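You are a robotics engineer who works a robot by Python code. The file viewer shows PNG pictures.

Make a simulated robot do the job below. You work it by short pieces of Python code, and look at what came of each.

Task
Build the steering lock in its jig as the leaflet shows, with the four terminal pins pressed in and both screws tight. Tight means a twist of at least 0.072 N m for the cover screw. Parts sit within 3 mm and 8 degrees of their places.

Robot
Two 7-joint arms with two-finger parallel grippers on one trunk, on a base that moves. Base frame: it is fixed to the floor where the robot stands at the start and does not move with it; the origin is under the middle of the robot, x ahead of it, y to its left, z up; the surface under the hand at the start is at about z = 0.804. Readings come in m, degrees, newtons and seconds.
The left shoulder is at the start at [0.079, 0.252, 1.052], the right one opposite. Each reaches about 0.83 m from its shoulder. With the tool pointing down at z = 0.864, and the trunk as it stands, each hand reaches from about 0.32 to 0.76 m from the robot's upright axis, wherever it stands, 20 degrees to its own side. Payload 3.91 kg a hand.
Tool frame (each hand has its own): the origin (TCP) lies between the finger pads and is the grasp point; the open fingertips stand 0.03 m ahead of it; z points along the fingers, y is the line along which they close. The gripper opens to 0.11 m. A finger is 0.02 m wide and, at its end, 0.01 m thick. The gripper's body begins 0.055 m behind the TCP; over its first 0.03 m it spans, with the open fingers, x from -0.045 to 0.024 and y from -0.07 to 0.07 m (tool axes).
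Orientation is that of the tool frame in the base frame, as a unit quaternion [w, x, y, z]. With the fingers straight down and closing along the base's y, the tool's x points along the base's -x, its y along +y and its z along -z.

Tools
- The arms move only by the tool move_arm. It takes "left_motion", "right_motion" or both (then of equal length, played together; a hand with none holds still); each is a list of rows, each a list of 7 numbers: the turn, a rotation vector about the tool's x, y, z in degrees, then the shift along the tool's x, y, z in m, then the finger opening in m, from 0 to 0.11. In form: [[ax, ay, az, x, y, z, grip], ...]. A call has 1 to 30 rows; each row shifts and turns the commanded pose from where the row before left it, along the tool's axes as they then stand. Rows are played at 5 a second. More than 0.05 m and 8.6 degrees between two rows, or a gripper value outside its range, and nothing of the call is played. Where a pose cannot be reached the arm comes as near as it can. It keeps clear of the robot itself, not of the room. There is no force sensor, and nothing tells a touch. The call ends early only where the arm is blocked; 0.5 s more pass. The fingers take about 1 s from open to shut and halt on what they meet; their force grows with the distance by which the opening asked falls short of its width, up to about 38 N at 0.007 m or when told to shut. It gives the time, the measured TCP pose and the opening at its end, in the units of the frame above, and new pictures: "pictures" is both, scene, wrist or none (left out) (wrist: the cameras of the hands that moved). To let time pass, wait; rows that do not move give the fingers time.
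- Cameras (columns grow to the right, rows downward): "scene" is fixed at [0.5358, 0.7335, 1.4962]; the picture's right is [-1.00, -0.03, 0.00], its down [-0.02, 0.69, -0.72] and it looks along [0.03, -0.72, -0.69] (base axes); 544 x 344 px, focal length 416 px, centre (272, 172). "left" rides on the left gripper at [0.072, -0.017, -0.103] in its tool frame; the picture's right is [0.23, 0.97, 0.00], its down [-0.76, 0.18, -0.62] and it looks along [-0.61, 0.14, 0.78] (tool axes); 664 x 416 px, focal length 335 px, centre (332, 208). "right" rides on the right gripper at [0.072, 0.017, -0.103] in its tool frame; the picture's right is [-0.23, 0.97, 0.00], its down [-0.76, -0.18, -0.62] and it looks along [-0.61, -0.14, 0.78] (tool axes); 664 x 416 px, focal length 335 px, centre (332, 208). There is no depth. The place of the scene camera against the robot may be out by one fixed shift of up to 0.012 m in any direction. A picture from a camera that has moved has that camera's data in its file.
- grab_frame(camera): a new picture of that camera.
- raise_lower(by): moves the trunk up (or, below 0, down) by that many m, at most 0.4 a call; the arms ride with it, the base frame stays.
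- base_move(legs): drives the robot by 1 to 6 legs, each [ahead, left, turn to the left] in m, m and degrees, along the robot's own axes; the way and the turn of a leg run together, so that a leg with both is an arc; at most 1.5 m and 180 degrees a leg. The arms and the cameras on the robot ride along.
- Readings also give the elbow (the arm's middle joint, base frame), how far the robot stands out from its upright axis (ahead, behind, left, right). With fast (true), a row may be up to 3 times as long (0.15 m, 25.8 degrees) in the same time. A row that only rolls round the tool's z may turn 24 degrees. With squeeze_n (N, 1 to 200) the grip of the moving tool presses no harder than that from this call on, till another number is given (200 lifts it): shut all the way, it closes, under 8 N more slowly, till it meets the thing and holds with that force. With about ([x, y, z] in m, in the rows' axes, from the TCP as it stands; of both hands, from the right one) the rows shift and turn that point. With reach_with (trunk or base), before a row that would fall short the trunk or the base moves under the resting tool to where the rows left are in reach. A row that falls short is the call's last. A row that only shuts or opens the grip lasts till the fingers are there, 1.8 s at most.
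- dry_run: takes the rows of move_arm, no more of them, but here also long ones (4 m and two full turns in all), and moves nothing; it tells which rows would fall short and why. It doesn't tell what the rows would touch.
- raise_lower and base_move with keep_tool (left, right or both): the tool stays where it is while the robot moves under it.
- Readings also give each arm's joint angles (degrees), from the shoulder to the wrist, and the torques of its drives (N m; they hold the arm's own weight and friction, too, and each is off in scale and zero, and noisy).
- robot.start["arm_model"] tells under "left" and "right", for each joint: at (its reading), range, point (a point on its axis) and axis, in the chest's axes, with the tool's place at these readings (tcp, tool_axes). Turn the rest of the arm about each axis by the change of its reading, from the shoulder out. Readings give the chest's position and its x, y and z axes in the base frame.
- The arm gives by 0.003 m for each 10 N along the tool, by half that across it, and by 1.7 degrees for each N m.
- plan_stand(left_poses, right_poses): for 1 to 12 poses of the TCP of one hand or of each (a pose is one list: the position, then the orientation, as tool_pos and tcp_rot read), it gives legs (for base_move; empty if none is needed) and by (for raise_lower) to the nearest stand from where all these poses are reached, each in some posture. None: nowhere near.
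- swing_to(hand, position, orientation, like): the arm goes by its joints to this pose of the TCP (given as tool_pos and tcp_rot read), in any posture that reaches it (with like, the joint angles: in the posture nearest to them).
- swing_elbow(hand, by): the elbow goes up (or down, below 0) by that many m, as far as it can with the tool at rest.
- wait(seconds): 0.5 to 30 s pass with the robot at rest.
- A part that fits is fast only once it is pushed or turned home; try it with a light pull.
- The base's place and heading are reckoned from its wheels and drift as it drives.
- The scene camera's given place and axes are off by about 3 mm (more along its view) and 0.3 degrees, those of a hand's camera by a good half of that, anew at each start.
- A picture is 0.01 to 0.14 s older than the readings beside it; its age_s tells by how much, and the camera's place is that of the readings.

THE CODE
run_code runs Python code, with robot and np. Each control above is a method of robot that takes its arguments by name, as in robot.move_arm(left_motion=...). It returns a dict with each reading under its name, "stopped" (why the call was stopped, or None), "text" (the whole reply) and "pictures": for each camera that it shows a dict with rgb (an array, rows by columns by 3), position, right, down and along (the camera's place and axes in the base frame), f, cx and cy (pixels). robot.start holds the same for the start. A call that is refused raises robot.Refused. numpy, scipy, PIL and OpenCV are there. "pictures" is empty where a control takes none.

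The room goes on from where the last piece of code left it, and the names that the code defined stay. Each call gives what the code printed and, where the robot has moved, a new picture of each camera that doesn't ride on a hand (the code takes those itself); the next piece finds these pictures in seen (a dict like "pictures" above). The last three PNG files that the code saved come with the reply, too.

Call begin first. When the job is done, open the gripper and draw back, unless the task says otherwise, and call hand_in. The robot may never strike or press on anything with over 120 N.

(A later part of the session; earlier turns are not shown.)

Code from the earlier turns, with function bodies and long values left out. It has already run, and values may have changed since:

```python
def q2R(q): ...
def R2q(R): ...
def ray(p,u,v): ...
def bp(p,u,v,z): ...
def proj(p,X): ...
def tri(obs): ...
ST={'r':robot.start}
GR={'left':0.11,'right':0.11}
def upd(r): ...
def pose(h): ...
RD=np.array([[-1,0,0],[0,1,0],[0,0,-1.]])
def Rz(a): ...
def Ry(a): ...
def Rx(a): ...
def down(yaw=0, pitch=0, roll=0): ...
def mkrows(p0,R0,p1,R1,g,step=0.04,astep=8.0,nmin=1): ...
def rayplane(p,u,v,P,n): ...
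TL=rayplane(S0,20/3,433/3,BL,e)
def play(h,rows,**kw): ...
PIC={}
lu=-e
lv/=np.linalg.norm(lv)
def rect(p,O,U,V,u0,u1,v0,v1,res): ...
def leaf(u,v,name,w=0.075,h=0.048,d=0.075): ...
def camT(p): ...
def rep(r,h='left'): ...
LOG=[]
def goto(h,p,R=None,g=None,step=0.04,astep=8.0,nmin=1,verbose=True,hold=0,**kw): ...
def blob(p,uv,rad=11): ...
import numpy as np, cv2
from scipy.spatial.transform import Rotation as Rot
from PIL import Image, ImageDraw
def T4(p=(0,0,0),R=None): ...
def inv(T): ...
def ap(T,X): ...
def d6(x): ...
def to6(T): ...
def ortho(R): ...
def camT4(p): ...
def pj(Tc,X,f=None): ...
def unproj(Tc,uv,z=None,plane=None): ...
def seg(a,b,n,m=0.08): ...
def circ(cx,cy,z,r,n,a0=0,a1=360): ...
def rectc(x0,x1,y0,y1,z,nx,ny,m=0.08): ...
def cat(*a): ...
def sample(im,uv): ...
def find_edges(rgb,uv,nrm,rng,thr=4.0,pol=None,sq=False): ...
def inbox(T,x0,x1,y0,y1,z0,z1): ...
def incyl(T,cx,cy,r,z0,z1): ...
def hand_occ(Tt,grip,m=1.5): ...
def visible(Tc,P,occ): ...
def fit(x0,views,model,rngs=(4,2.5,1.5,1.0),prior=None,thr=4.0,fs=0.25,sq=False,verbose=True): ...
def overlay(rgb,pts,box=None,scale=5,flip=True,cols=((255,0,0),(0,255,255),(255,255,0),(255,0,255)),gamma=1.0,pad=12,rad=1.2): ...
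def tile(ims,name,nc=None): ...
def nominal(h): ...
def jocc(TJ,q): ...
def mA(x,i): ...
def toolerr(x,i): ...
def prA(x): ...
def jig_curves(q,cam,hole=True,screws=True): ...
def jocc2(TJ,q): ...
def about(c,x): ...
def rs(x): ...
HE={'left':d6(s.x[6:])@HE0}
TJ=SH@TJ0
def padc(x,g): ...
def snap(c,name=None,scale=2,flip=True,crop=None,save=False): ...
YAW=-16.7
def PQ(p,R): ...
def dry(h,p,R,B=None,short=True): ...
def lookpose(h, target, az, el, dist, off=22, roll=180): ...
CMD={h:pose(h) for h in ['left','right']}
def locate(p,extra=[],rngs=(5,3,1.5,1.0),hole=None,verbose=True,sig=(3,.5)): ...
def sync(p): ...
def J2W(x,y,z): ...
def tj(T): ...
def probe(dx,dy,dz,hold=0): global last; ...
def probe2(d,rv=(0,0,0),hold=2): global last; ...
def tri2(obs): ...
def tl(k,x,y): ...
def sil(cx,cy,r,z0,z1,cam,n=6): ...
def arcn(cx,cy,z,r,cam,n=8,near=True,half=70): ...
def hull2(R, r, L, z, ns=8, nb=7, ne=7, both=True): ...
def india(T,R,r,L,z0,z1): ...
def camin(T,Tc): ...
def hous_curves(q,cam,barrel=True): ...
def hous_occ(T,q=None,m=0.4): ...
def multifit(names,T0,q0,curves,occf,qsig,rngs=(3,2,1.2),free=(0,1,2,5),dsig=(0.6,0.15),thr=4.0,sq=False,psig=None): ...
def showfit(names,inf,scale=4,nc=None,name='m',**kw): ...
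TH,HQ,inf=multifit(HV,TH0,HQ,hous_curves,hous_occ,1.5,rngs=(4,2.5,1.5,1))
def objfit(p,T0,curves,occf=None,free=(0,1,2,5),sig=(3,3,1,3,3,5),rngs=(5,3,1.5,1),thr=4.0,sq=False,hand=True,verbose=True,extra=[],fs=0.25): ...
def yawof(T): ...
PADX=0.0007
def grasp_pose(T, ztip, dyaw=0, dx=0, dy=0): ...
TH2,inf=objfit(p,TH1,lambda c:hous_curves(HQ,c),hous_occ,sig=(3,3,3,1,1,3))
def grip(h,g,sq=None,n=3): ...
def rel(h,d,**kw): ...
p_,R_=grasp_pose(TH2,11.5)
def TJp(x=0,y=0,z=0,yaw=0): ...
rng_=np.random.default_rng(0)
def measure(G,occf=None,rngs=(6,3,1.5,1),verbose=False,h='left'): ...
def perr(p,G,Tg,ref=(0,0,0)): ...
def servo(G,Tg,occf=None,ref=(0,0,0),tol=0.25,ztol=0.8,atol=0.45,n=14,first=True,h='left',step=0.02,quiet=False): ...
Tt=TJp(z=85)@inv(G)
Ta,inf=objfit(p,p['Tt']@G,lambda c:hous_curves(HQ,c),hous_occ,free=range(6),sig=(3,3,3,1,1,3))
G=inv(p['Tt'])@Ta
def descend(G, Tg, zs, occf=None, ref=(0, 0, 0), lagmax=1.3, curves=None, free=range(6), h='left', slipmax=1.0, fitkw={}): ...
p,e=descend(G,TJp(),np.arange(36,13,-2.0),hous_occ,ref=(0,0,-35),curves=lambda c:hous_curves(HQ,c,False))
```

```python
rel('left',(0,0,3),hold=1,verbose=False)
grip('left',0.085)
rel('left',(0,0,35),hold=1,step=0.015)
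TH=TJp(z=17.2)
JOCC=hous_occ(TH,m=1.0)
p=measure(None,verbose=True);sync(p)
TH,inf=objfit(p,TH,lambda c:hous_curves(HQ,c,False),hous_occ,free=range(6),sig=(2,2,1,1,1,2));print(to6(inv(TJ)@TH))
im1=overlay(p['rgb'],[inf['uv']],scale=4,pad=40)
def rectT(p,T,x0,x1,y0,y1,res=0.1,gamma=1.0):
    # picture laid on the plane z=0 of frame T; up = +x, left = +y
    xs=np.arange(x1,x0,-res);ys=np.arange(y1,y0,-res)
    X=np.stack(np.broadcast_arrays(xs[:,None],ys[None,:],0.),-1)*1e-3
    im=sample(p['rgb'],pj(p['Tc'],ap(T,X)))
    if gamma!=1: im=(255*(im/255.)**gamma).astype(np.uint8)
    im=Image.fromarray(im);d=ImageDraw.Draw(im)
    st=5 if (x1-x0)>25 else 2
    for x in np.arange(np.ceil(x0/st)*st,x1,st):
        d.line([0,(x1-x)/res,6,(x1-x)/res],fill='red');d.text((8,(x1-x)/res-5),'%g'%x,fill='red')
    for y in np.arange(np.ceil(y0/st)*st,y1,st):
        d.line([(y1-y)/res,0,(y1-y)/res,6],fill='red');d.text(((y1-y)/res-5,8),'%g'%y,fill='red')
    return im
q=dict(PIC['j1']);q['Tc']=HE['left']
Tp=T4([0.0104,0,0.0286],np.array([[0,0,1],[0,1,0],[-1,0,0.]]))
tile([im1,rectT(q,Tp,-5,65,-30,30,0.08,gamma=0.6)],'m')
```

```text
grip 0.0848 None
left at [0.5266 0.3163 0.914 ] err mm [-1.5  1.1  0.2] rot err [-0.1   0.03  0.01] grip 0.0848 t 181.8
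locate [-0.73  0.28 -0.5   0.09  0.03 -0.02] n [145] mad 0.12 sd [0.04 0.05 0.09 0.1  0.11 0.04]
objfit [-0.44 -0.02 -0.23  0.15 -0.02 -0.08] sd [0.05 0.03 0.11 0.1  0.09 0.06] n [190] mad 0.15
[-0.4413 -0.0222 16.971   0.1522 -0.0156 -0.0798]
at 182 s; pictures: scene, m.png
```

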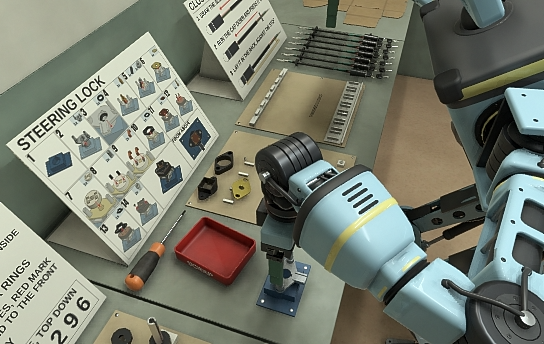

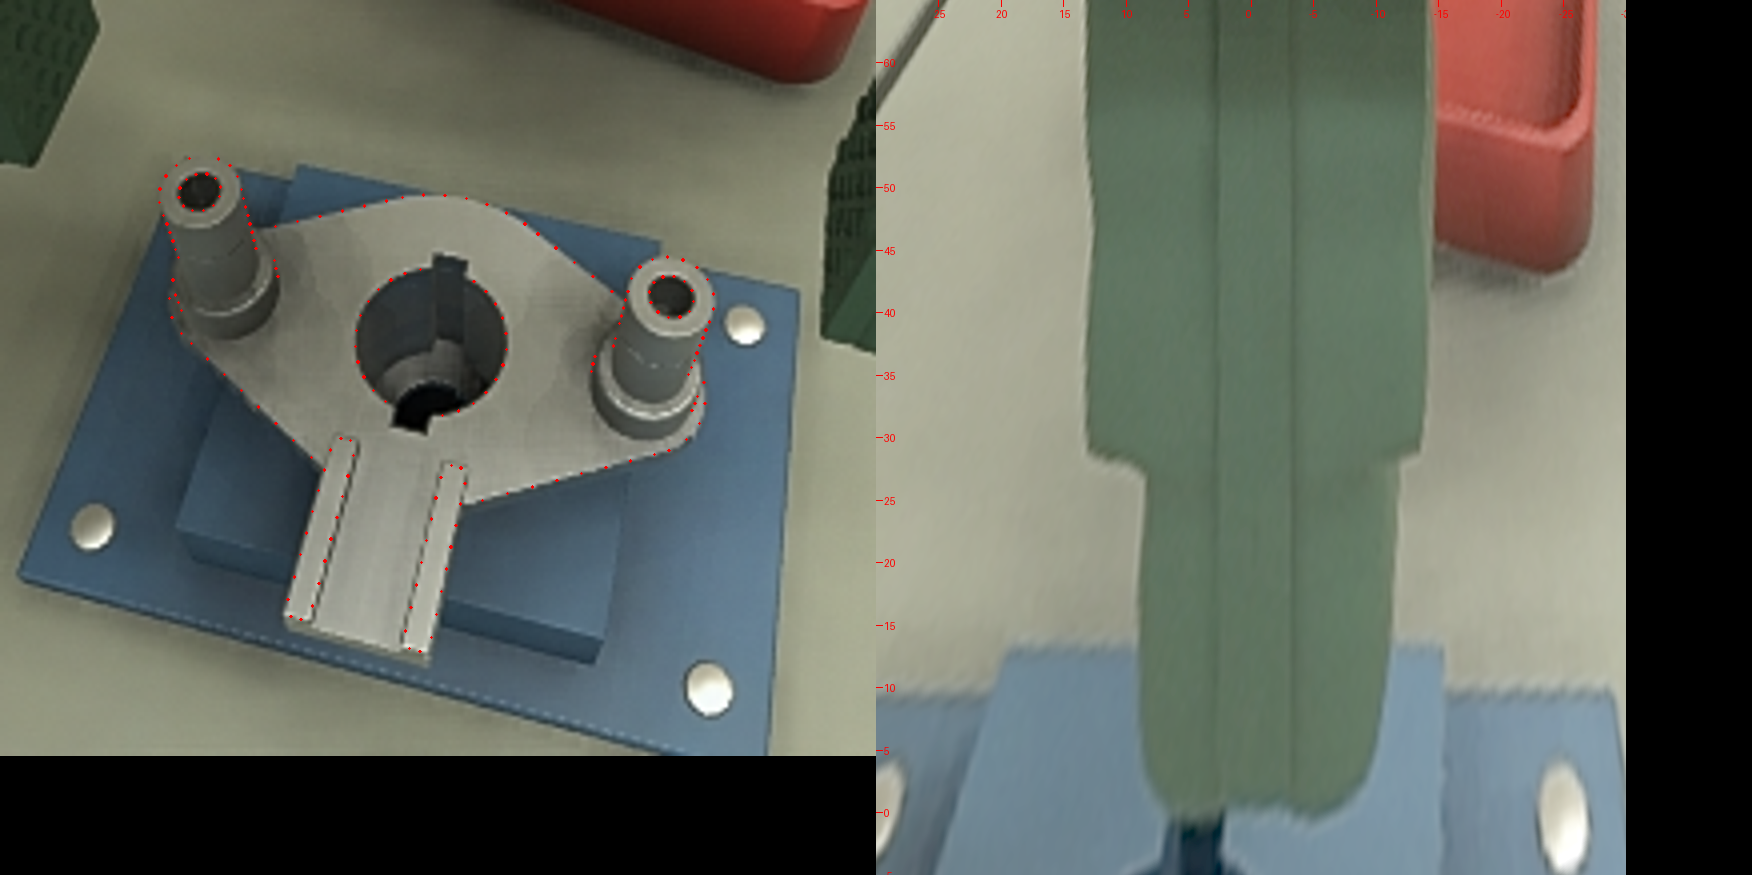

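```python
TH=TJp(-0.4,0,17.0,-0.08);JOCC=hous_occ(TH,m=1.0)
def views(c,lst,pre,safe=0.93):
    out=[]
    for i,(y,pt,rl,d) in enumerate(lst):
        R=down(y,pt,rl);p=np.array(c)-R@np.array([0,0,d])
        goto('left',p,R,hold=1,verbose=False);snap('left',pre+str(i));out.append(pre+str(i))
    return out
def crops(names,c,half=40,scale=7,nc=None,name='m',gamma=1.0):
    ims=[]
    for n in names:
        u,v=pj(PIC[n]['Tc'],c);ims.append(overlay(PIC[n]['rgb'],[np.array([[u,v]])],box=(u-half,v-half,u+half,v+half),scale=scale,gamma=gamma))
    tile(ims,name,nc)
ringc,r_=tri2([(PIC['s3']['Tc'],np.array([604-709/3,250-609/3])),(PIC['s2']['Tc'],np.array([604-838/3,250-91/3])),(PIC['s1']['Tc'],np.array([604-1190/3,250-129/3]))]);print(ringc,r_)
cylc,r_=tri2([(PIC['s3']['Tc'],np.array([604-626/3,250-185/3])),(PIC['s4']['Tc'],np.array([604-504/3,250-668/3])),(PIC['s5']['Tc'],np.array([604-1309/3,250-611/3]))]);print(cylc,r_)
goto('left',[0.52,0.30,0.95],down(YAW),g=0.07,verbose=False)
goto('left',[0.48,0.0,0.95],down(YAW),verbose=False)
RV=views(ringc,[(YAW,0,0,0.065),(YAW,35,0,0.07),(YAW-70,20,0,0.07)],'r')
crops(RV,ringc,name='m1')
goto('left',[0.52,0.0,0.93],down(YAW-30),verbose=False)
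CV=views(cylc-[0,0,0.02],[(YAW,0,0,0.08),(YAW,35,0,0.08),(YAW-75,25,0,0.08),(YAW+40,15,0,0.08)],'y')
crops(CV,cylc-[0,0,0.02],half=55,scale=4.4,name='m2')
```

```text
[ 0.5041 -0.03    0.8139] [[ 0.5  1.6]
 [ 0.6  1.6]
 [-1.2 -2.7]]
[ 0.5656 -0.0192  0.8567] [[-1.7  1.9]
 [ 0.5 -0.7]
 [ 1.8 -2. ]]
at 200 s; pictures: scene, m1.png, m2.png
```

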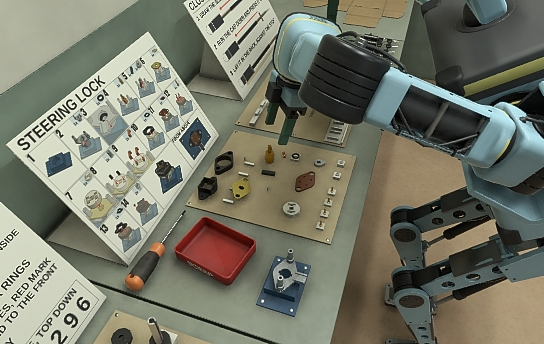

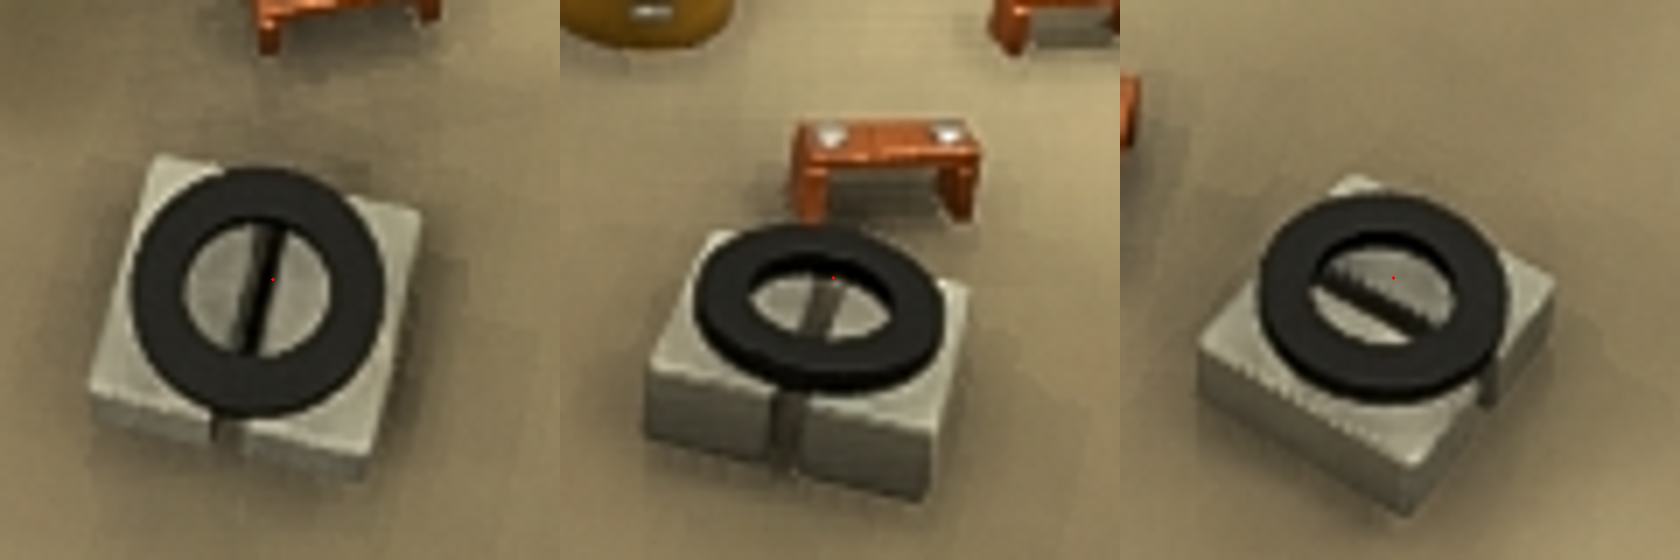

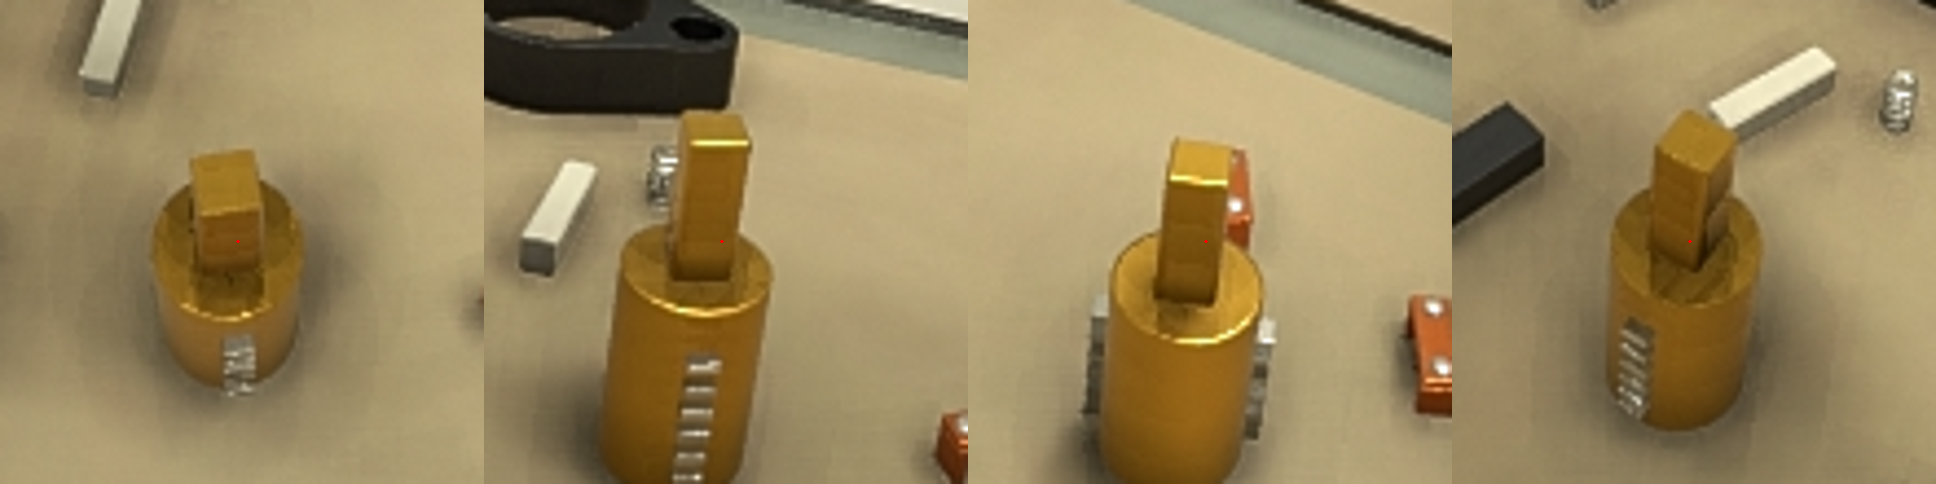

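```python
def ring_curves(q,cam):
    ro,ri,t=q[:3]
    return cat(arcn(0,0,0,ro,cam,20,False,88),arcn(0,0,-t,ro,cam,18,True,80),arcn(0,0,0,ri,cam,14,True,75),arcn(0,0,-t,ri,cam,12,False,60))
def ringblk_curves(q,cam):
    ro,ri,t,bx,by,hx,hy,bh=q
    c=[ring_curves(q,cam),rectc(bx-hx,bx+hx,by-hy,by+hy,-t,10,10)]
    for sx,sy in((-1,0),(0,1)):
        c.append(seg((bx-hx,by-hy,-t-bh),(bx-hx,by+hy,-t-bh),10) if sx else seg((bx-hx,by+hy,-t-bh),(bx+hx,by+hy,-t-bh),10))
    return cat(*c)
def ringblk_occ(T,q): return [incyl(T,0,0,q[0]-0.3,-q[2]-0.1,-q[2]+0.9) if False else (lambda X:(lambda Y:(np.hypot(Y[...,0],Y[...,1])<q[0]-0.15)&(np.hypot(Y[...,0],Y[...,1])>q[1]+0.15)&(Y[...,2]<-0.1)&(Y[...,2]>-q[2]))(ap(inv(T),X)*1e3)),inbox(T,q[3]-q[5]+.2,q[3]+q[5]-.2,q[4]-q[6]+.2,q[4]+q[6]-.2,-20,-q[2]-0.2)]
X,_=tri2([(PIC[n]['Tc'],pj(PIC[n]['Tc'],ringc)-(np.array(c)-280)/7) for n,c in zip(RV,[(258,290),(259,298),(264,291)])]);print(X,_)
TR_,RQ,inf=multifit(RV,T4(X,Rz(YAW)),np.array([9.6,5.6,1.5,0,0,10,10.5,8.]),ringblk_curves,ringblk_occ,1.0,rngs=(3,2,1.2),psig=[3,3,3,1])
print(RQ,inf['sd'][:12],to6(TR_),inf['dev']);showfit(RV,inf,8,name='m1')
def sq_curves(h,z,cam,zb,n=4):
    c=[rectc(-h,h,-h,h,z,n,n,0.2)]
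    co=np.array([(h,h),(-h,h),(-h,-h),(h,-h)]);d=np.array(cam[:2]);cr=(co[:,0]*d[1]-co[:,1]*d[0])/np.linalg.norm(co-d,axis=1)
    for k in(cr.argmax(),cr.argmin()):c.append(seg((*co[k],zb),(*co[k],z),7))
    return cat(*c)
def cyl_curves(q,cam):
    r,H,h,sh=q  # origin: top of the barrel
    return cat(arcn(0,0,0,r,cam,14,False,85),sil(0,0,r,-H+1,-1,cam,10),arcn(0,0,-H,r,cam,12,True,75),sq_curves(h,sh,cam,1))
def cyl_occ(T,q=None):
    r,H,h,sh=CQ if q is None else q
    return [incyl(T,0,0,r-0.3,-H+0.2,-0.3),inbox(T,-h+.2,h-.2,-h+.2,h-.2,0,sh-0.3),inbox(T,-13,13,-2.8,2.8,-H+2,-3)]
c0=cylc-[0,0,0.02]
def cp(n,c,k,sc,half,xy): return (PIC[n]['Tc'],pj(PIC[n]['Tc'],c)-(np.array(xy)-[k*2*half*sc+half*sc,half*sc])/sc)
X1,_=tri2([cp(n,c0,k,4.4,55,xy) for k,(n,xy) in enumerate(zip(CV,[(225,181),(716,128),(1202,161),(1696,140)]))]);print(X1,_)
X2,_=tri2([cp(n,c0,k,4.4,55,xy) for k,(n,xy) in enumerate(zip(CV,[(228,246),(697,267),(1187,285),(1686,240)]))]);print(X2,_)
TC_,CQ,inf=multifit(CV,T4(X2,Rz(0)),np.array([10,30,4,(X1-X2)[2]*1e3]),cyl_curves,cyl_occ,2.0,rngs=(4,3,2,1.2),psig=[3,3,3,10])
print(CQ,inf['sd'][:8],to6(TC_),inf['dev']);showfit(CV,inf,5,name='m2')
```

```text
[ 0.5045 -0.0287  0.8125] [[-0.7  0.9]
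 [-0.3  0.9]
 [-0.8 -1.8]]
fit n [107, 106, 109] mad 0.13
[ 9.6501  5.5822  2.0147 -0.0919  0.5595  9.6308 10.1703  7.068 ] [0.0485 0.0399 0.0758 0.0496 0.0416 0.0585 0.0561 0.0861 0.5278 0.365  0.6718 0.2544] [504.4334 -29.2636 812.7204   0.       0.     -16.1889] [[ 0.0314 -0.4115  0.1523  0.0039  0.0193  0.001 ]
 [ 0.206   0.0858  0.4259  0.0168  0.      0.0217]
 [-0.2361  0.3464 -0.5852 -0.0139 -0.017  -0.0342]]
[ 0.5676 -0.0167  0.8518] [[ 1.3  0.6]
 [-1.   0.1]
 [ 0.2  0.2]
 [ 0.4 -0.9]]
[ 0.5676 -0.0167  0.8315] [[ 1.4  0.7]
 [-0.6  0.2]
 [ 0.1  0.4]
 [ 0.1 -1.3]]
fit n [69, 69, 53, 65] mad 0.20
[ 9.9535 28.3127  3.8091 20.1571] [0.0416 0.1647 0.0248 0.1221 0.4113 0.3179 0.5708 0.568 ] [567.4521 -17.2746 831.4155   0.       0.       4.7458] [[ 0.2367  0.6229  0.2022  0.1541  0.1237  0.0163]
 [-0.0408 -0.5154  0.036   0.049  -0.0206  0.0114]
 [ 0.2561 -0.0471  0.5834  0.0675 -0.2873 -0.0192]
 [-0.4458 -0.0367 -0.8196 -0.0678 -0.1211 -0.0096]]
at 200 s; pictures: m1.png, m2.png
```

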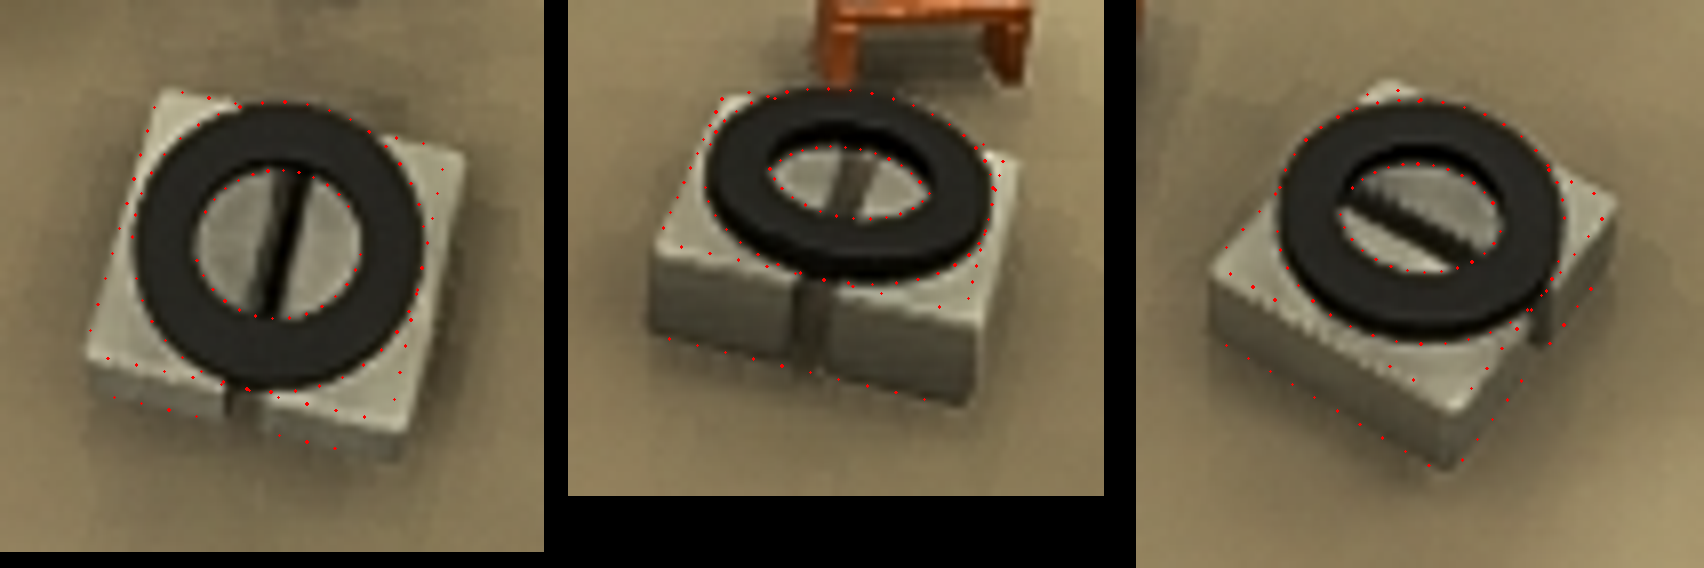

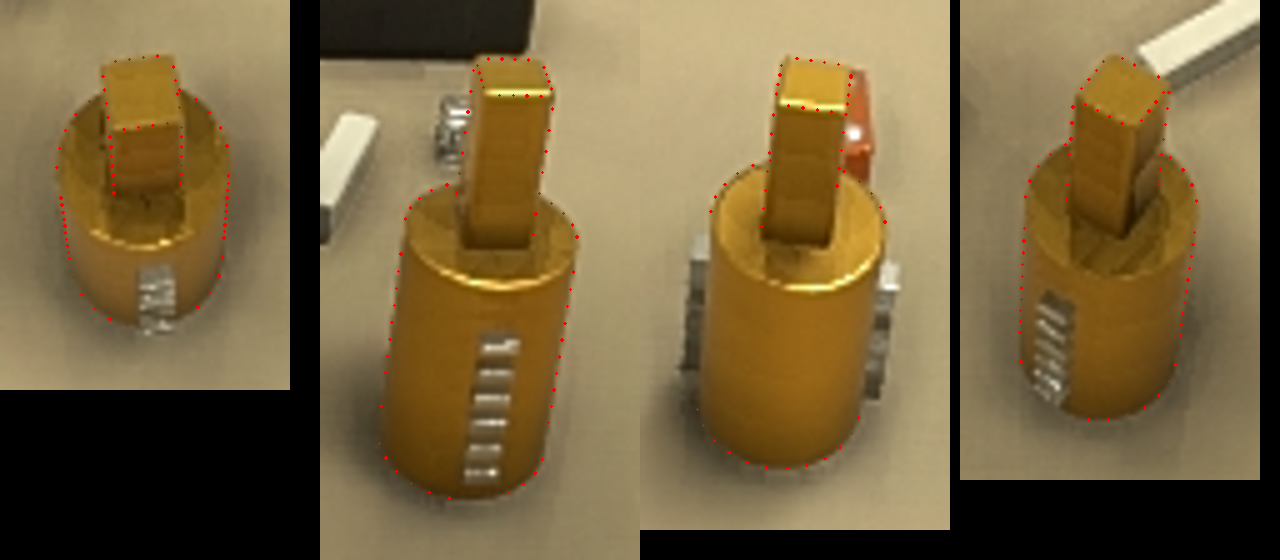

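```python
def part_in_pads(p,T):
    # part origin against the pad centre: tool-aligned (fwd, left, up), mm, up measured from the finger tips
    A=inv(p['Tt']@T4([PADX,-0.0002,0.0286],RD))@T
    return to6(A)
def approach(T,curves,occf,ztip,dyaw=0,g=None,zs=(25,8),free=(0,1,2,5),sig=(2,2,1,1,1,3),tol=0.4,ztol=0.45,n=8,dx=0,dy=0,fitkw={},yaw=None):
    def gp(T,z):
        if yaw is not None: return grasp_pose(T,z,yaw-yawof(T),dx,dy)
        return grasp_pose(T,z,dyaw,dx,dy)
    for z in zs:
        P,R=gp(T,ztip+z);goto('left',P,R,g=g,hold=2,verbose=False,step=0.02)
        p=snap('left','a');T,inf=objfit(p,T,curves,occf,free=free,sig=sig,**fitkw)
    for k in range(n):
        P,R=gp(T,ztip);goto('left',P,R,hold=1,verbose=False,step=0.005)
        p=snap('left','a');T,inf=objfit(p,T,curves,occf,free=free,sig=sig,verbose=False,**fitkw)
        P,R=gp(T,ztip);e=R.T@(CMD['left'][0]-P)*1e3
        print(' at part: tool err',np.round(e,2),'in pads',np.round(part_in_pads(p,T),2),'sd',np.round(inf['sd'],2),'mad %.2f'%inf['mad'])
        if abs(e[1])<tol and abs(e[0])<max(tol,0.8) and abs(e[2])<ztol:break
    return T,p,inf
goto('left',[0.52,-0.02,0.92],down(YAW),verbose=False)
goto('left',[0.505,-0.03,0.90],down(YAW-20),g=0.026,hold=3,verbose=False)
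TR_,p,inf=approach(TR_,lambda c:ringblk_curves(RQ,c),lambda T:ringblk_occ(T,RQ),-1.6,dyaw=-20,free=(0,1,2),sig=(2,2,1.5,1,1,1))
tile([overlay(p['rgb'],[inf['uv']],scale=7,pad=30)],'m')
```

```text
objfit [-0.02 -1.19  0.68] sd [0.15 0.03 0.33] n [114] mad 0.15
objfit [-0.16  0.1   0.6 ] sd [0.14 0.03 0.28] n [114] mad 0.20
 at part: tool err [-0.27  0.19 -0.99] in pads [-0.27 -0.19  0.61  0.    0.   20.  ] sd [0.14 0.03 0.26] mad 0.18
 at part: tool err [-0.25  0.09 -1.01] in pads [-0.25 -0.09  0.59  0.    0.   20.  ] sd [0.13 0.03 0.26] mad 0.18
 at part: tool err [-0.29  0.1  -0.93] in pads [-0.29 -0.1   0.67  0.    0.   20.  ] sd [0.13 0.03 0.26] mad 0.18
 at part: tool err [-0.27  0.07 -0.95] in pads [-0.27 -0.07  0.65  0.    0.   20.  ] sd [0.13 0.03 0.26] mad 0.18
 at part: tool err [-0.27  0.07 -0.95] in pads [-0.27 -0.07  0.65  0.    0.   20.  ] sd [0.14 0.03 0.26] mad 0.20
left at [ 0.5055 -0.0311  0.8422] err mm [ 2.3 -1.   6. ] rot err [-0.25 -0.4  -0.17] grip 0.0252 t 208.6
!!! OFF TARGET
t: 208.6
left_tool_pos: [0.5055, -0.0311, 0.8422]
left_tcp_rot: [0.004, 0.312, 0.95, -0.001]
left_grip_width: 0.0252
left_joint angles: [135.7, 18.7, -108.2, 104.9, 98.2, -73.3, 54.7]
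left_joint torques: [12.82, -0.05, 5.15, 2.1, 0.8, 0.3, -0.01]
left_elbow: [0.4797, 0.2663, 1.1142]
right_tool_pos: [0.4305, -0.1909, 1.1227]
right_tcp_rot: [0.0, 0.07, 0.998, 0.001]
right_grip_width: 0.11
right_joint angles: [143.9, 30.2, -68.4, 103.9, -62.1, 115.0, -96.4]
right_joint torques: [14.77, -1.22, 6.94, -3.52, 0.21, -0.03, -0.05]
right_elbow: [0.3358, -0.4489, 1.1735]
left joints allow a turn about th
Traceback (most recent call last):
  File "code39", line 22, in <module>
    TR_,p,inf=approach(TR_,lambda c:ringblk_curves(RQ,c),lambda T:ringblk_occ(T,RQ),-1.6,dyaw=-20,free=(0,1,2),sig=(2,2,1.5,1,1,1))
              ~~~~~~~~^^^^^^^^^^^^^^^^^^^^^^^^^^^^^^^^^^^^^^^^^^^^^^^^^^^^^^^^^^^^^^^^^^^^^^^^^^^^^^^^^^^^^^^^^^^^^^^^^^^^^^^^^^^^^
  File "code39", line 14, in approach
    P,R=gp(T,ztip);goto('left',P,R,hold=1,verbose=False,step=0.005)
                   ~~~~^^^^^^^^^^^^^^^^^^^^^^^^^^^^^^^^^^^^^^^^^^^^
  File "code12", line 18, in goto
    print('!!! OFF TARGET');print(r['text'][:600]);CMD[h]=(p1,R1);raise RuntimeError('off target')
                                                                  ^^^^^^^^^^^^^^^^^^^^^^^^^^^^^^^^
RuntimeError: off target
at 209 s; pictures: scene
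```

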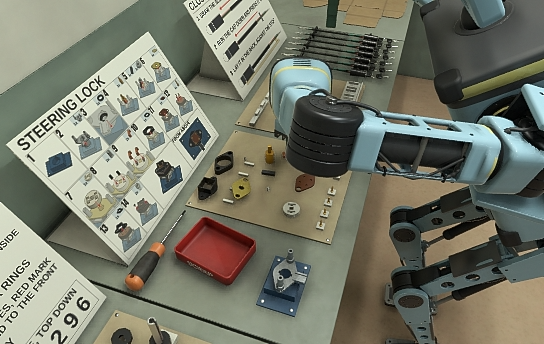

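```python
CMD['left']=(LOG[-1][1],LOG[-1][2])
def goto(h,p,R=None,g=None,step=0.04,astep=8.0,nmin=1,verbose=True,hold=0,lim=0.007,**kw):
    p0,R0=CMD[h]
    p=np.array(p,float)
    if R is None:R=R0
    if g is not None:GR[h]=g
    rows=mkrows(p0,R0,p,R,GR[h],step,astep,nmin)+[[0,0,0,0,0,0,GR[h]]]*hold
    r=None
    for i in range(0,len(rows),30):
        r=upd(robot.move_arm(**{h+'_motion':rows[i:i+30]},**kw))
        short=bool(r['stopped']) or 'out of reach' in r['text']
        if short:break
    p1,R1=pose(h)
    er=np.degrees(Rot.from_matrix(R1@R.T).as_rotvec())
    CMD[h]=(p,R)
    LOG.append((h,p,R,p1,R1,r['t']))
    bad=np.linalg.norm(p1-p)>lim or np.linalg.norm(er)>2.5
    if verbose or bad: print(h,'at',p1,'err mm',np.round((p1-p)*1000,1),'rot err',np.round(er,2),'grip',r[h+'_grip_width'],'t',r['t'])
    if short:
        print('!!! SHORT',r['stopped'],[l for l in r['text'].split('\n') if 'reach' in l or 'block' in l]);CMD[h]=(p1,R1);raise RuntimeError('short')
    if bad: raise RuntimeError('off target')
    return r
TIP=0.030
def grasp_pose(T,ztip,dyaw=0,dx=0,dy=0):
    R=down(yawof(T)+dyaw);P=ap(T,np.array([dx,dy,0])*1e-3)+[0,0,ztip*1e-3]
    return P-R@np.array([PADX,-0.0002,TIP]),R
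def part_in_pads(p,T):
    A=inv(p['Tt']@T4([PADX,-0.0002,TIP],RD))@T
    return to6(A)
def approach(T,curves,occf,ztip,dyaw=0,g=None,zs=(25,8),free=(0,1,2,5),sig=(2,2,1,1,1,3),tol=0.4,ztol=0.55,n=6,dx=0,dy=0,fitkw={},yaw=None):
    def gp(T,z):
        if yaw is not None: return grasp_pose(T,z,yaw-yawof(T),dx,dy)
        return grasp_pose(T,z,dyaw,dx,dy)
    for z in zs:
        P,R=gp(T,ztip+z);goto('left',P,R,g=g,hold=2,verbose=False,step=0.02)
        p=snap('left','a');T,inf=objfit(p,T,curves,occf,free=free,sig=sig,**fitkw)
    z0=gp(T,ztip)[0][2]
    for k in range(n):
        P,R=gp(T,ztip);P[2]=max(P[2],z0-0.0015)
        goto('left',P,R,hold=1,verbose=False,step=0.005)
        p=snap('left','a');T,inf=objfit(p,T,curves,occf,free=free,sig=sig,verbose=False,**fitkw)
        P,R=gp(T,ztip);e=R.T@(CMD['left'][0]-P)*1e3
        print(' at part: tool err',np.round(e,2),'in pads',np.round(part_in_pads(p,T),2),'sd',np.round(inf['sd'],2),'mad %.2f'%inf['mad'])
        if abs(e[1])<tol and abs(e[0])<max(tol,0.8) and (abs(e[2])<ztol or P[2]<z0-0.0015):break
    return T,p,inf
rel('left',(0,0,5.0),hold=1)
p=snap('left','a');T=p['Tt']@T4([PADX,-0.0002,TIP],RD)@d6([-0.27,-0.07,2,0,0,20])
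T,inf=objfit(p,T,lambda c:ringblk_curves(RQ,c),lambda T:ringblk_occ(T,RQ),free=(0,1,2),sig=(2,2,1.5,1,1,1));print(part_in_pads(p,T),ST['r']['left_joint torques'])
tile([overlay(p['rgb'],[inf['uv']],scale=7,pad=30)],'m')
```

```text
left at [ 0.502  -0.0306  0.8424] err mm [-1.2 -0.5  1.2] rot err [-0.07 -0.22 -0.17] grip 0.026 t 209.3
objfit [ 2.48 -0.07 -0.09] sd [0.15 0.03 0.27] n [112] mad 0.20
[ 2.0888  0.7148  1.9113  0.      0.     20.    ] [17.24, 1.62, 7.87, 0.35, 0.23, -0.13, -0.1]
at 209 s; pictures: scene, m.png
```

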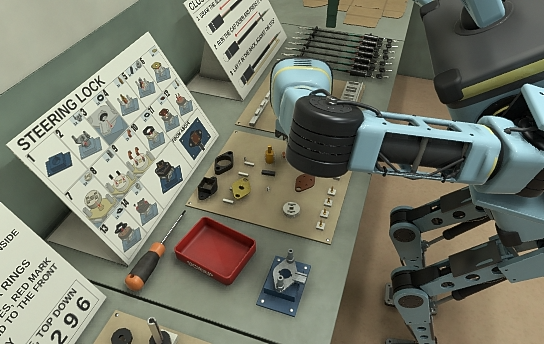

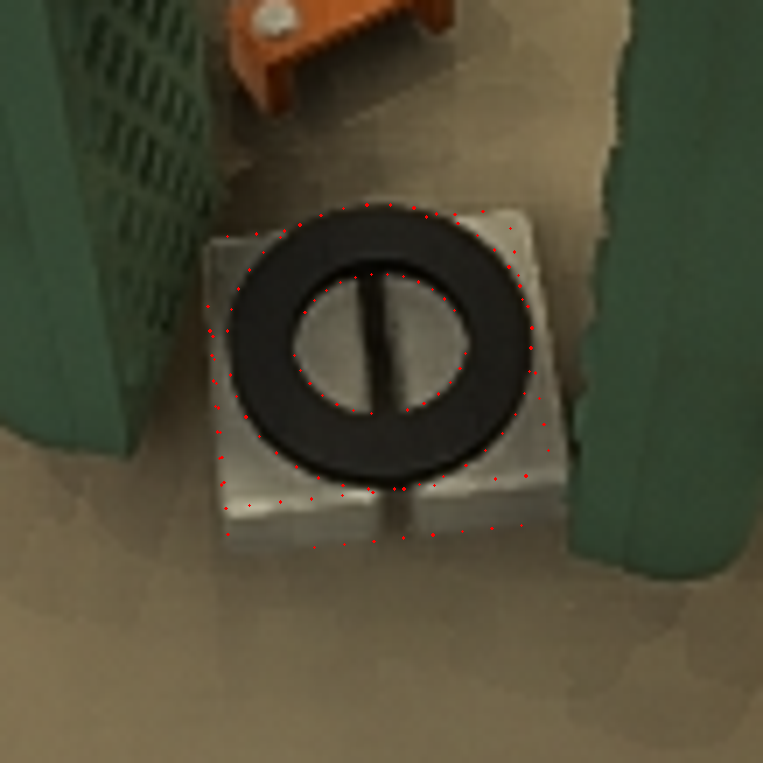

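```python
TR_,p,inf=approach(T,lambda c:ringblk_curves(RQ,c),lambda T:ringblk_occ(T,RQ),-1.7,dyaw=-20,zs=(2,),free=(0,1,2),sig=(2,2,1.5,1,1,1),ztol=0.45)
grip('left',0.0,sq=10)
p=snap('left','a');T,inf=objfit(p,TR_,lambda c:ring_curves(RQ,c),None,free=(0,1),sig=(2,2,1.5,1,1,1));print(part_in_pads(p,T));G=inv(p['Tt'])@T
im1=overlay(p['rgb'],[inf['uv']],scale=7,pad=30)
rel('left',(0,0,6),hold=1,nmin=2,verbose=False);rel('left',(0,0,40),hold=1,step=0.02)
p=snap('left','a');T,inf=objfit(p,p['Tt']@G,lambda c:ring_curves(RQ,c),None,free=(0,1,2,3,4),sig=(2,2,.3,2,2,1));print(part_in_pads(p,T))
tile([im1,overlay(p['rgb'],[inf['uv']],scale=7,pad=30)],'m')
```

```text
objfit [ 0.05  0.48 -0.26] sd [0.14 0.03 0.27] n [110] mad 0.17
 at part: tool err [-0.89  0.12 -0.46] in pads [-0.89 -0.12  1.24  0.    0.   20.  ] sd [0.14 0.03 0.26] mad 0.21
 at part: tool err [0.26 0.12 0.31] in pads [ 0.26 -0.12  2.01  0.    0.   20.  ] sd [0.14 0.03 0.26] mad 0.19
grip 0.0187 None
objfit [1.04 0.2 ] sd [0.05 0.05] n [51] mad 0.39
[ 1.1672  0.427   2.0058  0.      0.     20.    ]
left at [ 0.5041 -0.0295  0.8862] err mm [-0.6  0.4 -0.5] rot err [-0.14 -0.07 -0.17] grip 0.0187 t 214.1
objfit [-0.21 -0.14  0.1   3.96 -2.59] sd [0.14 0.04 0.27 0.77 0.56] n [52] mad 0.10
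[ 1.0167  0.2207  2.1101  4.3713 -1.8693 19.9886]
at 214 s; pictures: scene, m.png
```

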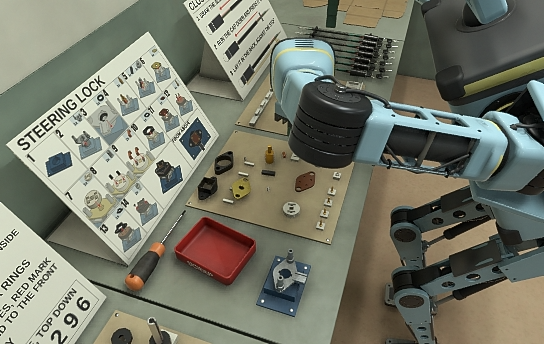

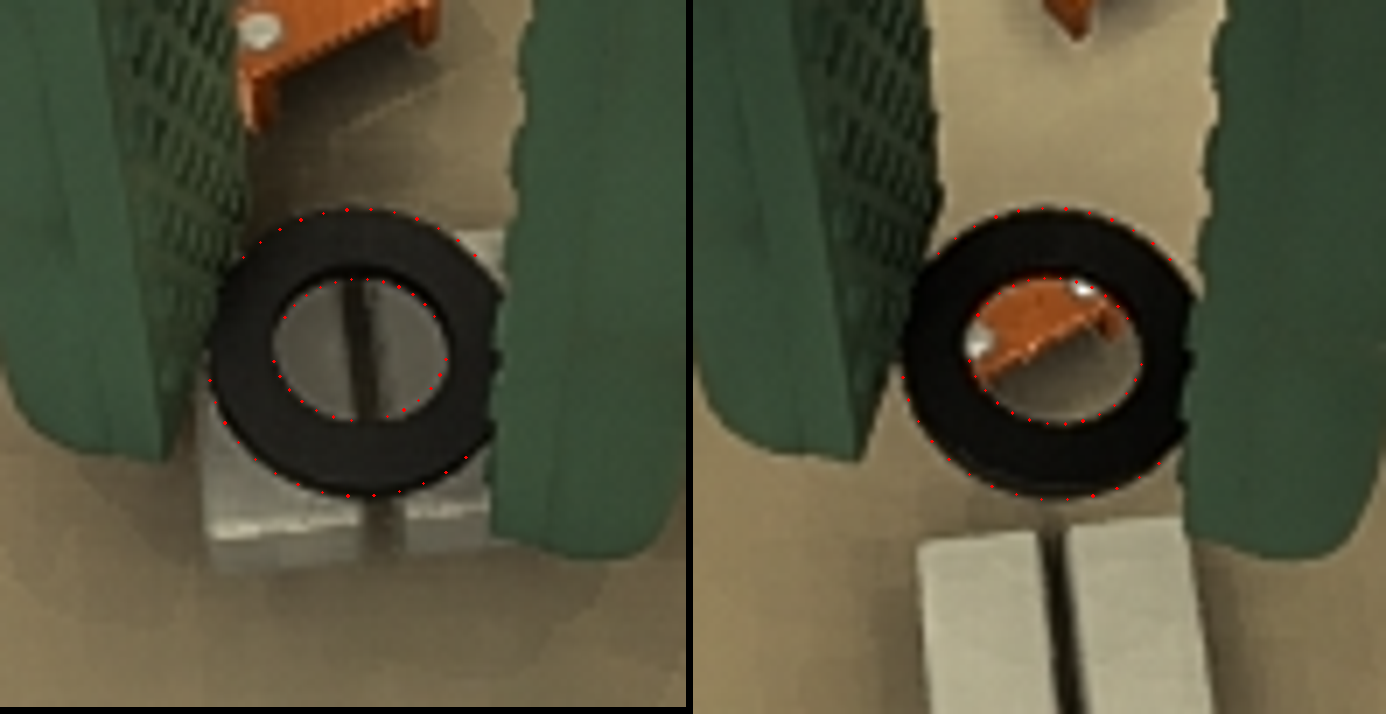

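```python
rel('left',(0,0,40),hold=1,step=0.02,verbose=False)
res=[]
for k,tg in enumerate([[0.53,0.10,0.93],[0.56,0.2,0.93],[0.55,0.22,0.94]]):
    goto('left',tg,down(YAW),hold=1,verbose=False);p=snap('left','a')
    if k==0: G=inv(PIC['a']['Tt'])@p['Tt']@T4([PADX,-0.0002,TIP],RD)@d6([1.0,0.2,2.1,4.4,-1.9,0])
    T,inf=objfit(p,p['Tt']@G,lambda c:ring_curves(RQ,c),None,free=(0,1,2,3,4),sig=(3,3,3,5,5,1));print(part_in_pads(p,T))
    res.append(part_in_pads(p,T))
tile([overlay(p['rgb'],[inf['uv']],scale=7,pad=30)],'m')
```

```text
objfit [-0.26 -0.02  0.64  0.68  1.37] sd [0.32 0.06 0.7  0.8  0.86] n [52] mad 0.07
[ 0.7207  0.1289  2.7254  5.0824 -0.5356  0.0637]
objfit [-0.32 -0.03  0.8   0.79  1.48] sd [0.33 0.06 0.73 0.79 0.88] n [51] mad 0.10
[ 0.6577  0.107   2.88    5.1924 -0.4196  0.07  ]
objfit [-0.47 -0.07  1.15  0.7   1.95] sd [0.33 0.06 0.73 0.76 0.86] n [51] mad 0.08
[0.4884 0.0455 3.2254 5.0945 0.0465 0.0863]
at 218 s; pictures: scene, m.png
```

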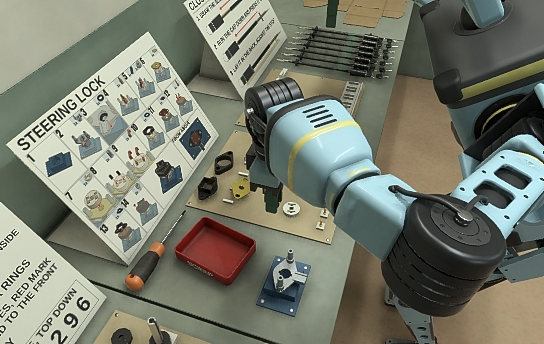

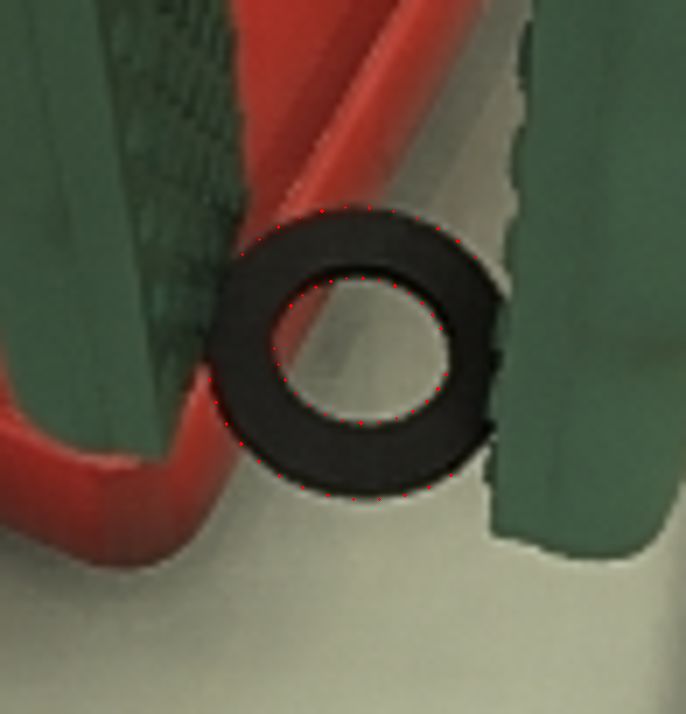

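```python
PADS=T4([PADX,-0.0002,TIP],RD)
def THp(x=0,y=0,z=0,yaw=0): return TH@T4(np.array([x,y,z])*1e-3,Rz(yaw))
G=PADS@d6([0.62,0.1,2.9,0,0,0])
ring_occ=lambda T:[incyl(T,0,0,10.5,-3,1)]
Tt=THp(z=45)@inv(G);goto('left',[Tt[0,3],Tt[1,3],0.94],Tt[:3,:3],verbose=False)
p,e=servo(G,THp(z=38),ring_occ,tol=0.6,quiet=True)
p,e=descend(G,THp(),[30,22,14,8],ring_occ)
p,e=servo(G,THp(z=4.0),ring_occ,tol=0.25,n=25,ztol=0.6)
# the bore as seen in this same picture
Tb,inf=objfit(p,TH,lambda c:hous_curves(HQ,c,False),hous_occ,free=(0,1,5),sig=(1,1,1,1,1,1),extra=ring_occ(p['Tt']@G))
tile([overlay(p['rgb'],[inf['uv'],pj(p['Tc'],ap(TH,circ(0,0,0,10.35,40)[:,0]))],scale=6,pad=20)],'m')
```

```text
servo 1 [ 0.1  -0.45  0.67  0.12  0.09  0.18] n 129 mad 0.13
 z cmd 30.0 is [ 1.03 -0.18 30.    0.12  0.1   0.21] lag -0.00  tq [10.96, -2.79, 8.01, 0.84]
 z cmd 22.0 is [ 1.29 -0.12 21.22  0.14  0.21  0.19] lag -0.78  tq [10.92, -2.17, 7.81, 1.14]
 z cmd 14.0 is [ 0.55 -0.39 13.09  0.13  0.12  0.2 ] lag -0.91  tq [10.89, -2.14, 8.28, 1.14]
 z cmd 8.0 is [-0.24  0.48  7.49  0.15  0.08  0.19] lag -0.51  tq [11.15, -1.54, 7.8, 1.03]
 servo 0 [-0.03 -0.22 -0.04  0.21  0.05 -0.31] n 129 mad 0.15
objfit [ 0.   -0.21 -0.31] sd [0.03 0.02 0.05] n [100] mad 0.23
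at 225 s; pictures: scene, m.png
```

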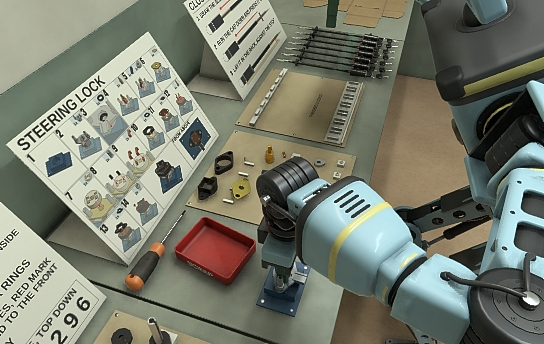

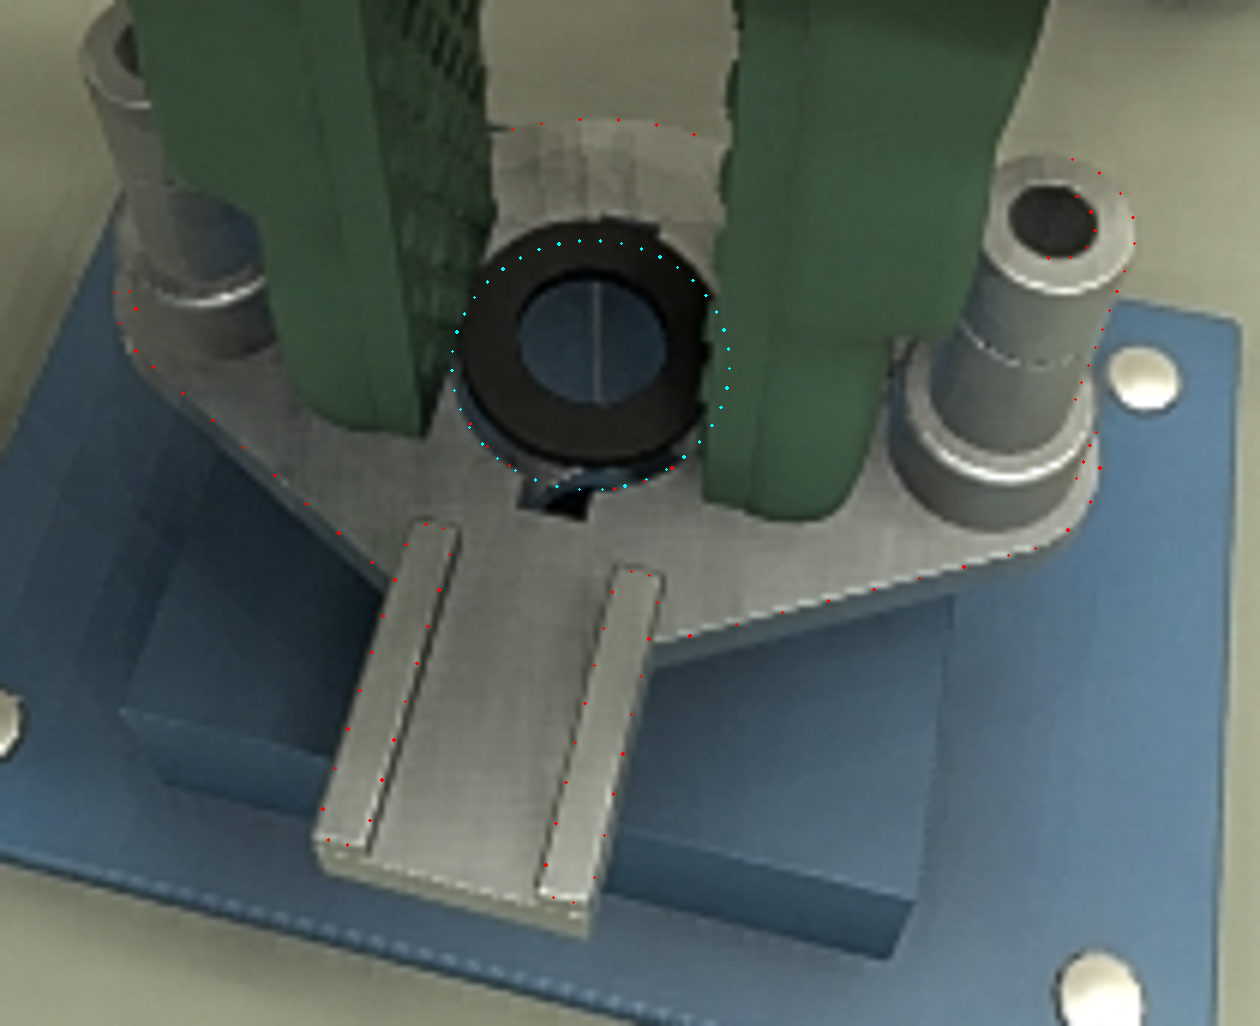

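```python
grip('left',0.0222)
p=snap('left','a');im1=overlay(p['rgb'],[pj(p['Tc'],ap(TH,circ(0,0,0,16,4)[:,0]))],scale=6,pad=10,gamma=0.7)
rel('left',(0,0,36),hold=1,step=0.01,verbose=False)
grip('left',0.07)
# look straight down the bore
R=down(YAW,-17);c=ap(TH,[0,0,0]);camp=c+[0,0,0.172]
goto('left',camp-R@HE['left'][:3,3]+[-0.004,0,0],R,hold=1)
p=measure(None,verbose=True);sync(p)
im2=overlay(p['rgb'],[pj(p['Tc'],ap(TH,circ(0,0,0,14,4)[:,0]))],scale=10,pad=6,gamma=0.6)
tile([im1,im2],'m')
```

```text
grip 0.0224 None
grip 0.07 None
left at [0.5625 0.3241 0.889 ] err mm [ 0.2  1.7 -2. ] rot err [-0.38 -0.09  0.24] grip 0.07 t 229.2
locate [ 0.93  0.33 -1.37 -0.73 -0.19  0.15] n [153] mad 0.18 sd [0.04 0.06 0.09 0.12 0.13 0.04]
at 229 s; pictures: scene, m.png
```

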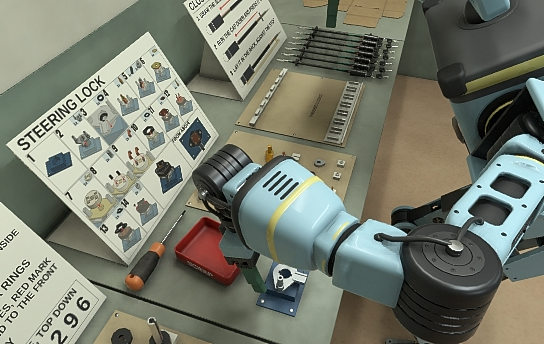

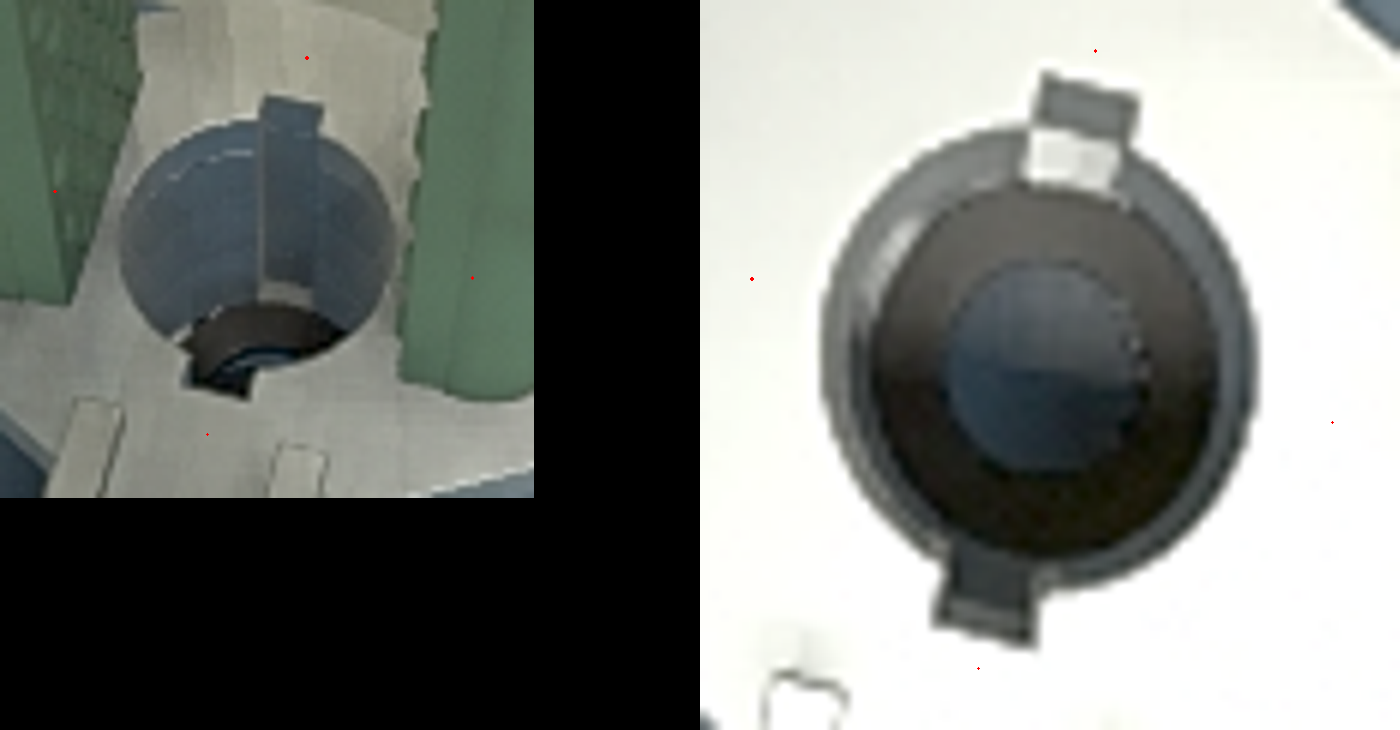

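```python
ims=[]
for n in ['y2','s5']:
    q=PIC[n]
    if n=='y2':
        _,_,inf=multifit(CV,TC_,CQ,cyl_curves,cyl_occ,0.1,rngs=(2,1.2),psig=[1,1,1,1]);q=dict(q);q['Tc']=inf['Tc'][2]
    Tp=TC_@T4([0,0.002,0],np.array([[0,1,0],[0,0,1],[1,0,0.]]))
    ims.append(rectT(q,Tp,-35,25,-18,18,0.07))
p=PIC['lb'];ims.append(Image.fromarray(rect(p,TL,lu,lv,0.225,0.265,0.065,0.105,0.00005)))
p=PIC['lc'];ims.append(Image.fromarray(rect(p,TL,lu,lv,0.255,0.28,0.04,0.062,0.00005)))
tile(ims,'m',4)
```

```text
fit n [68, 69, 52, 64] mad 0.18
at 229 s; pictures: none, as the robot has not moved
```

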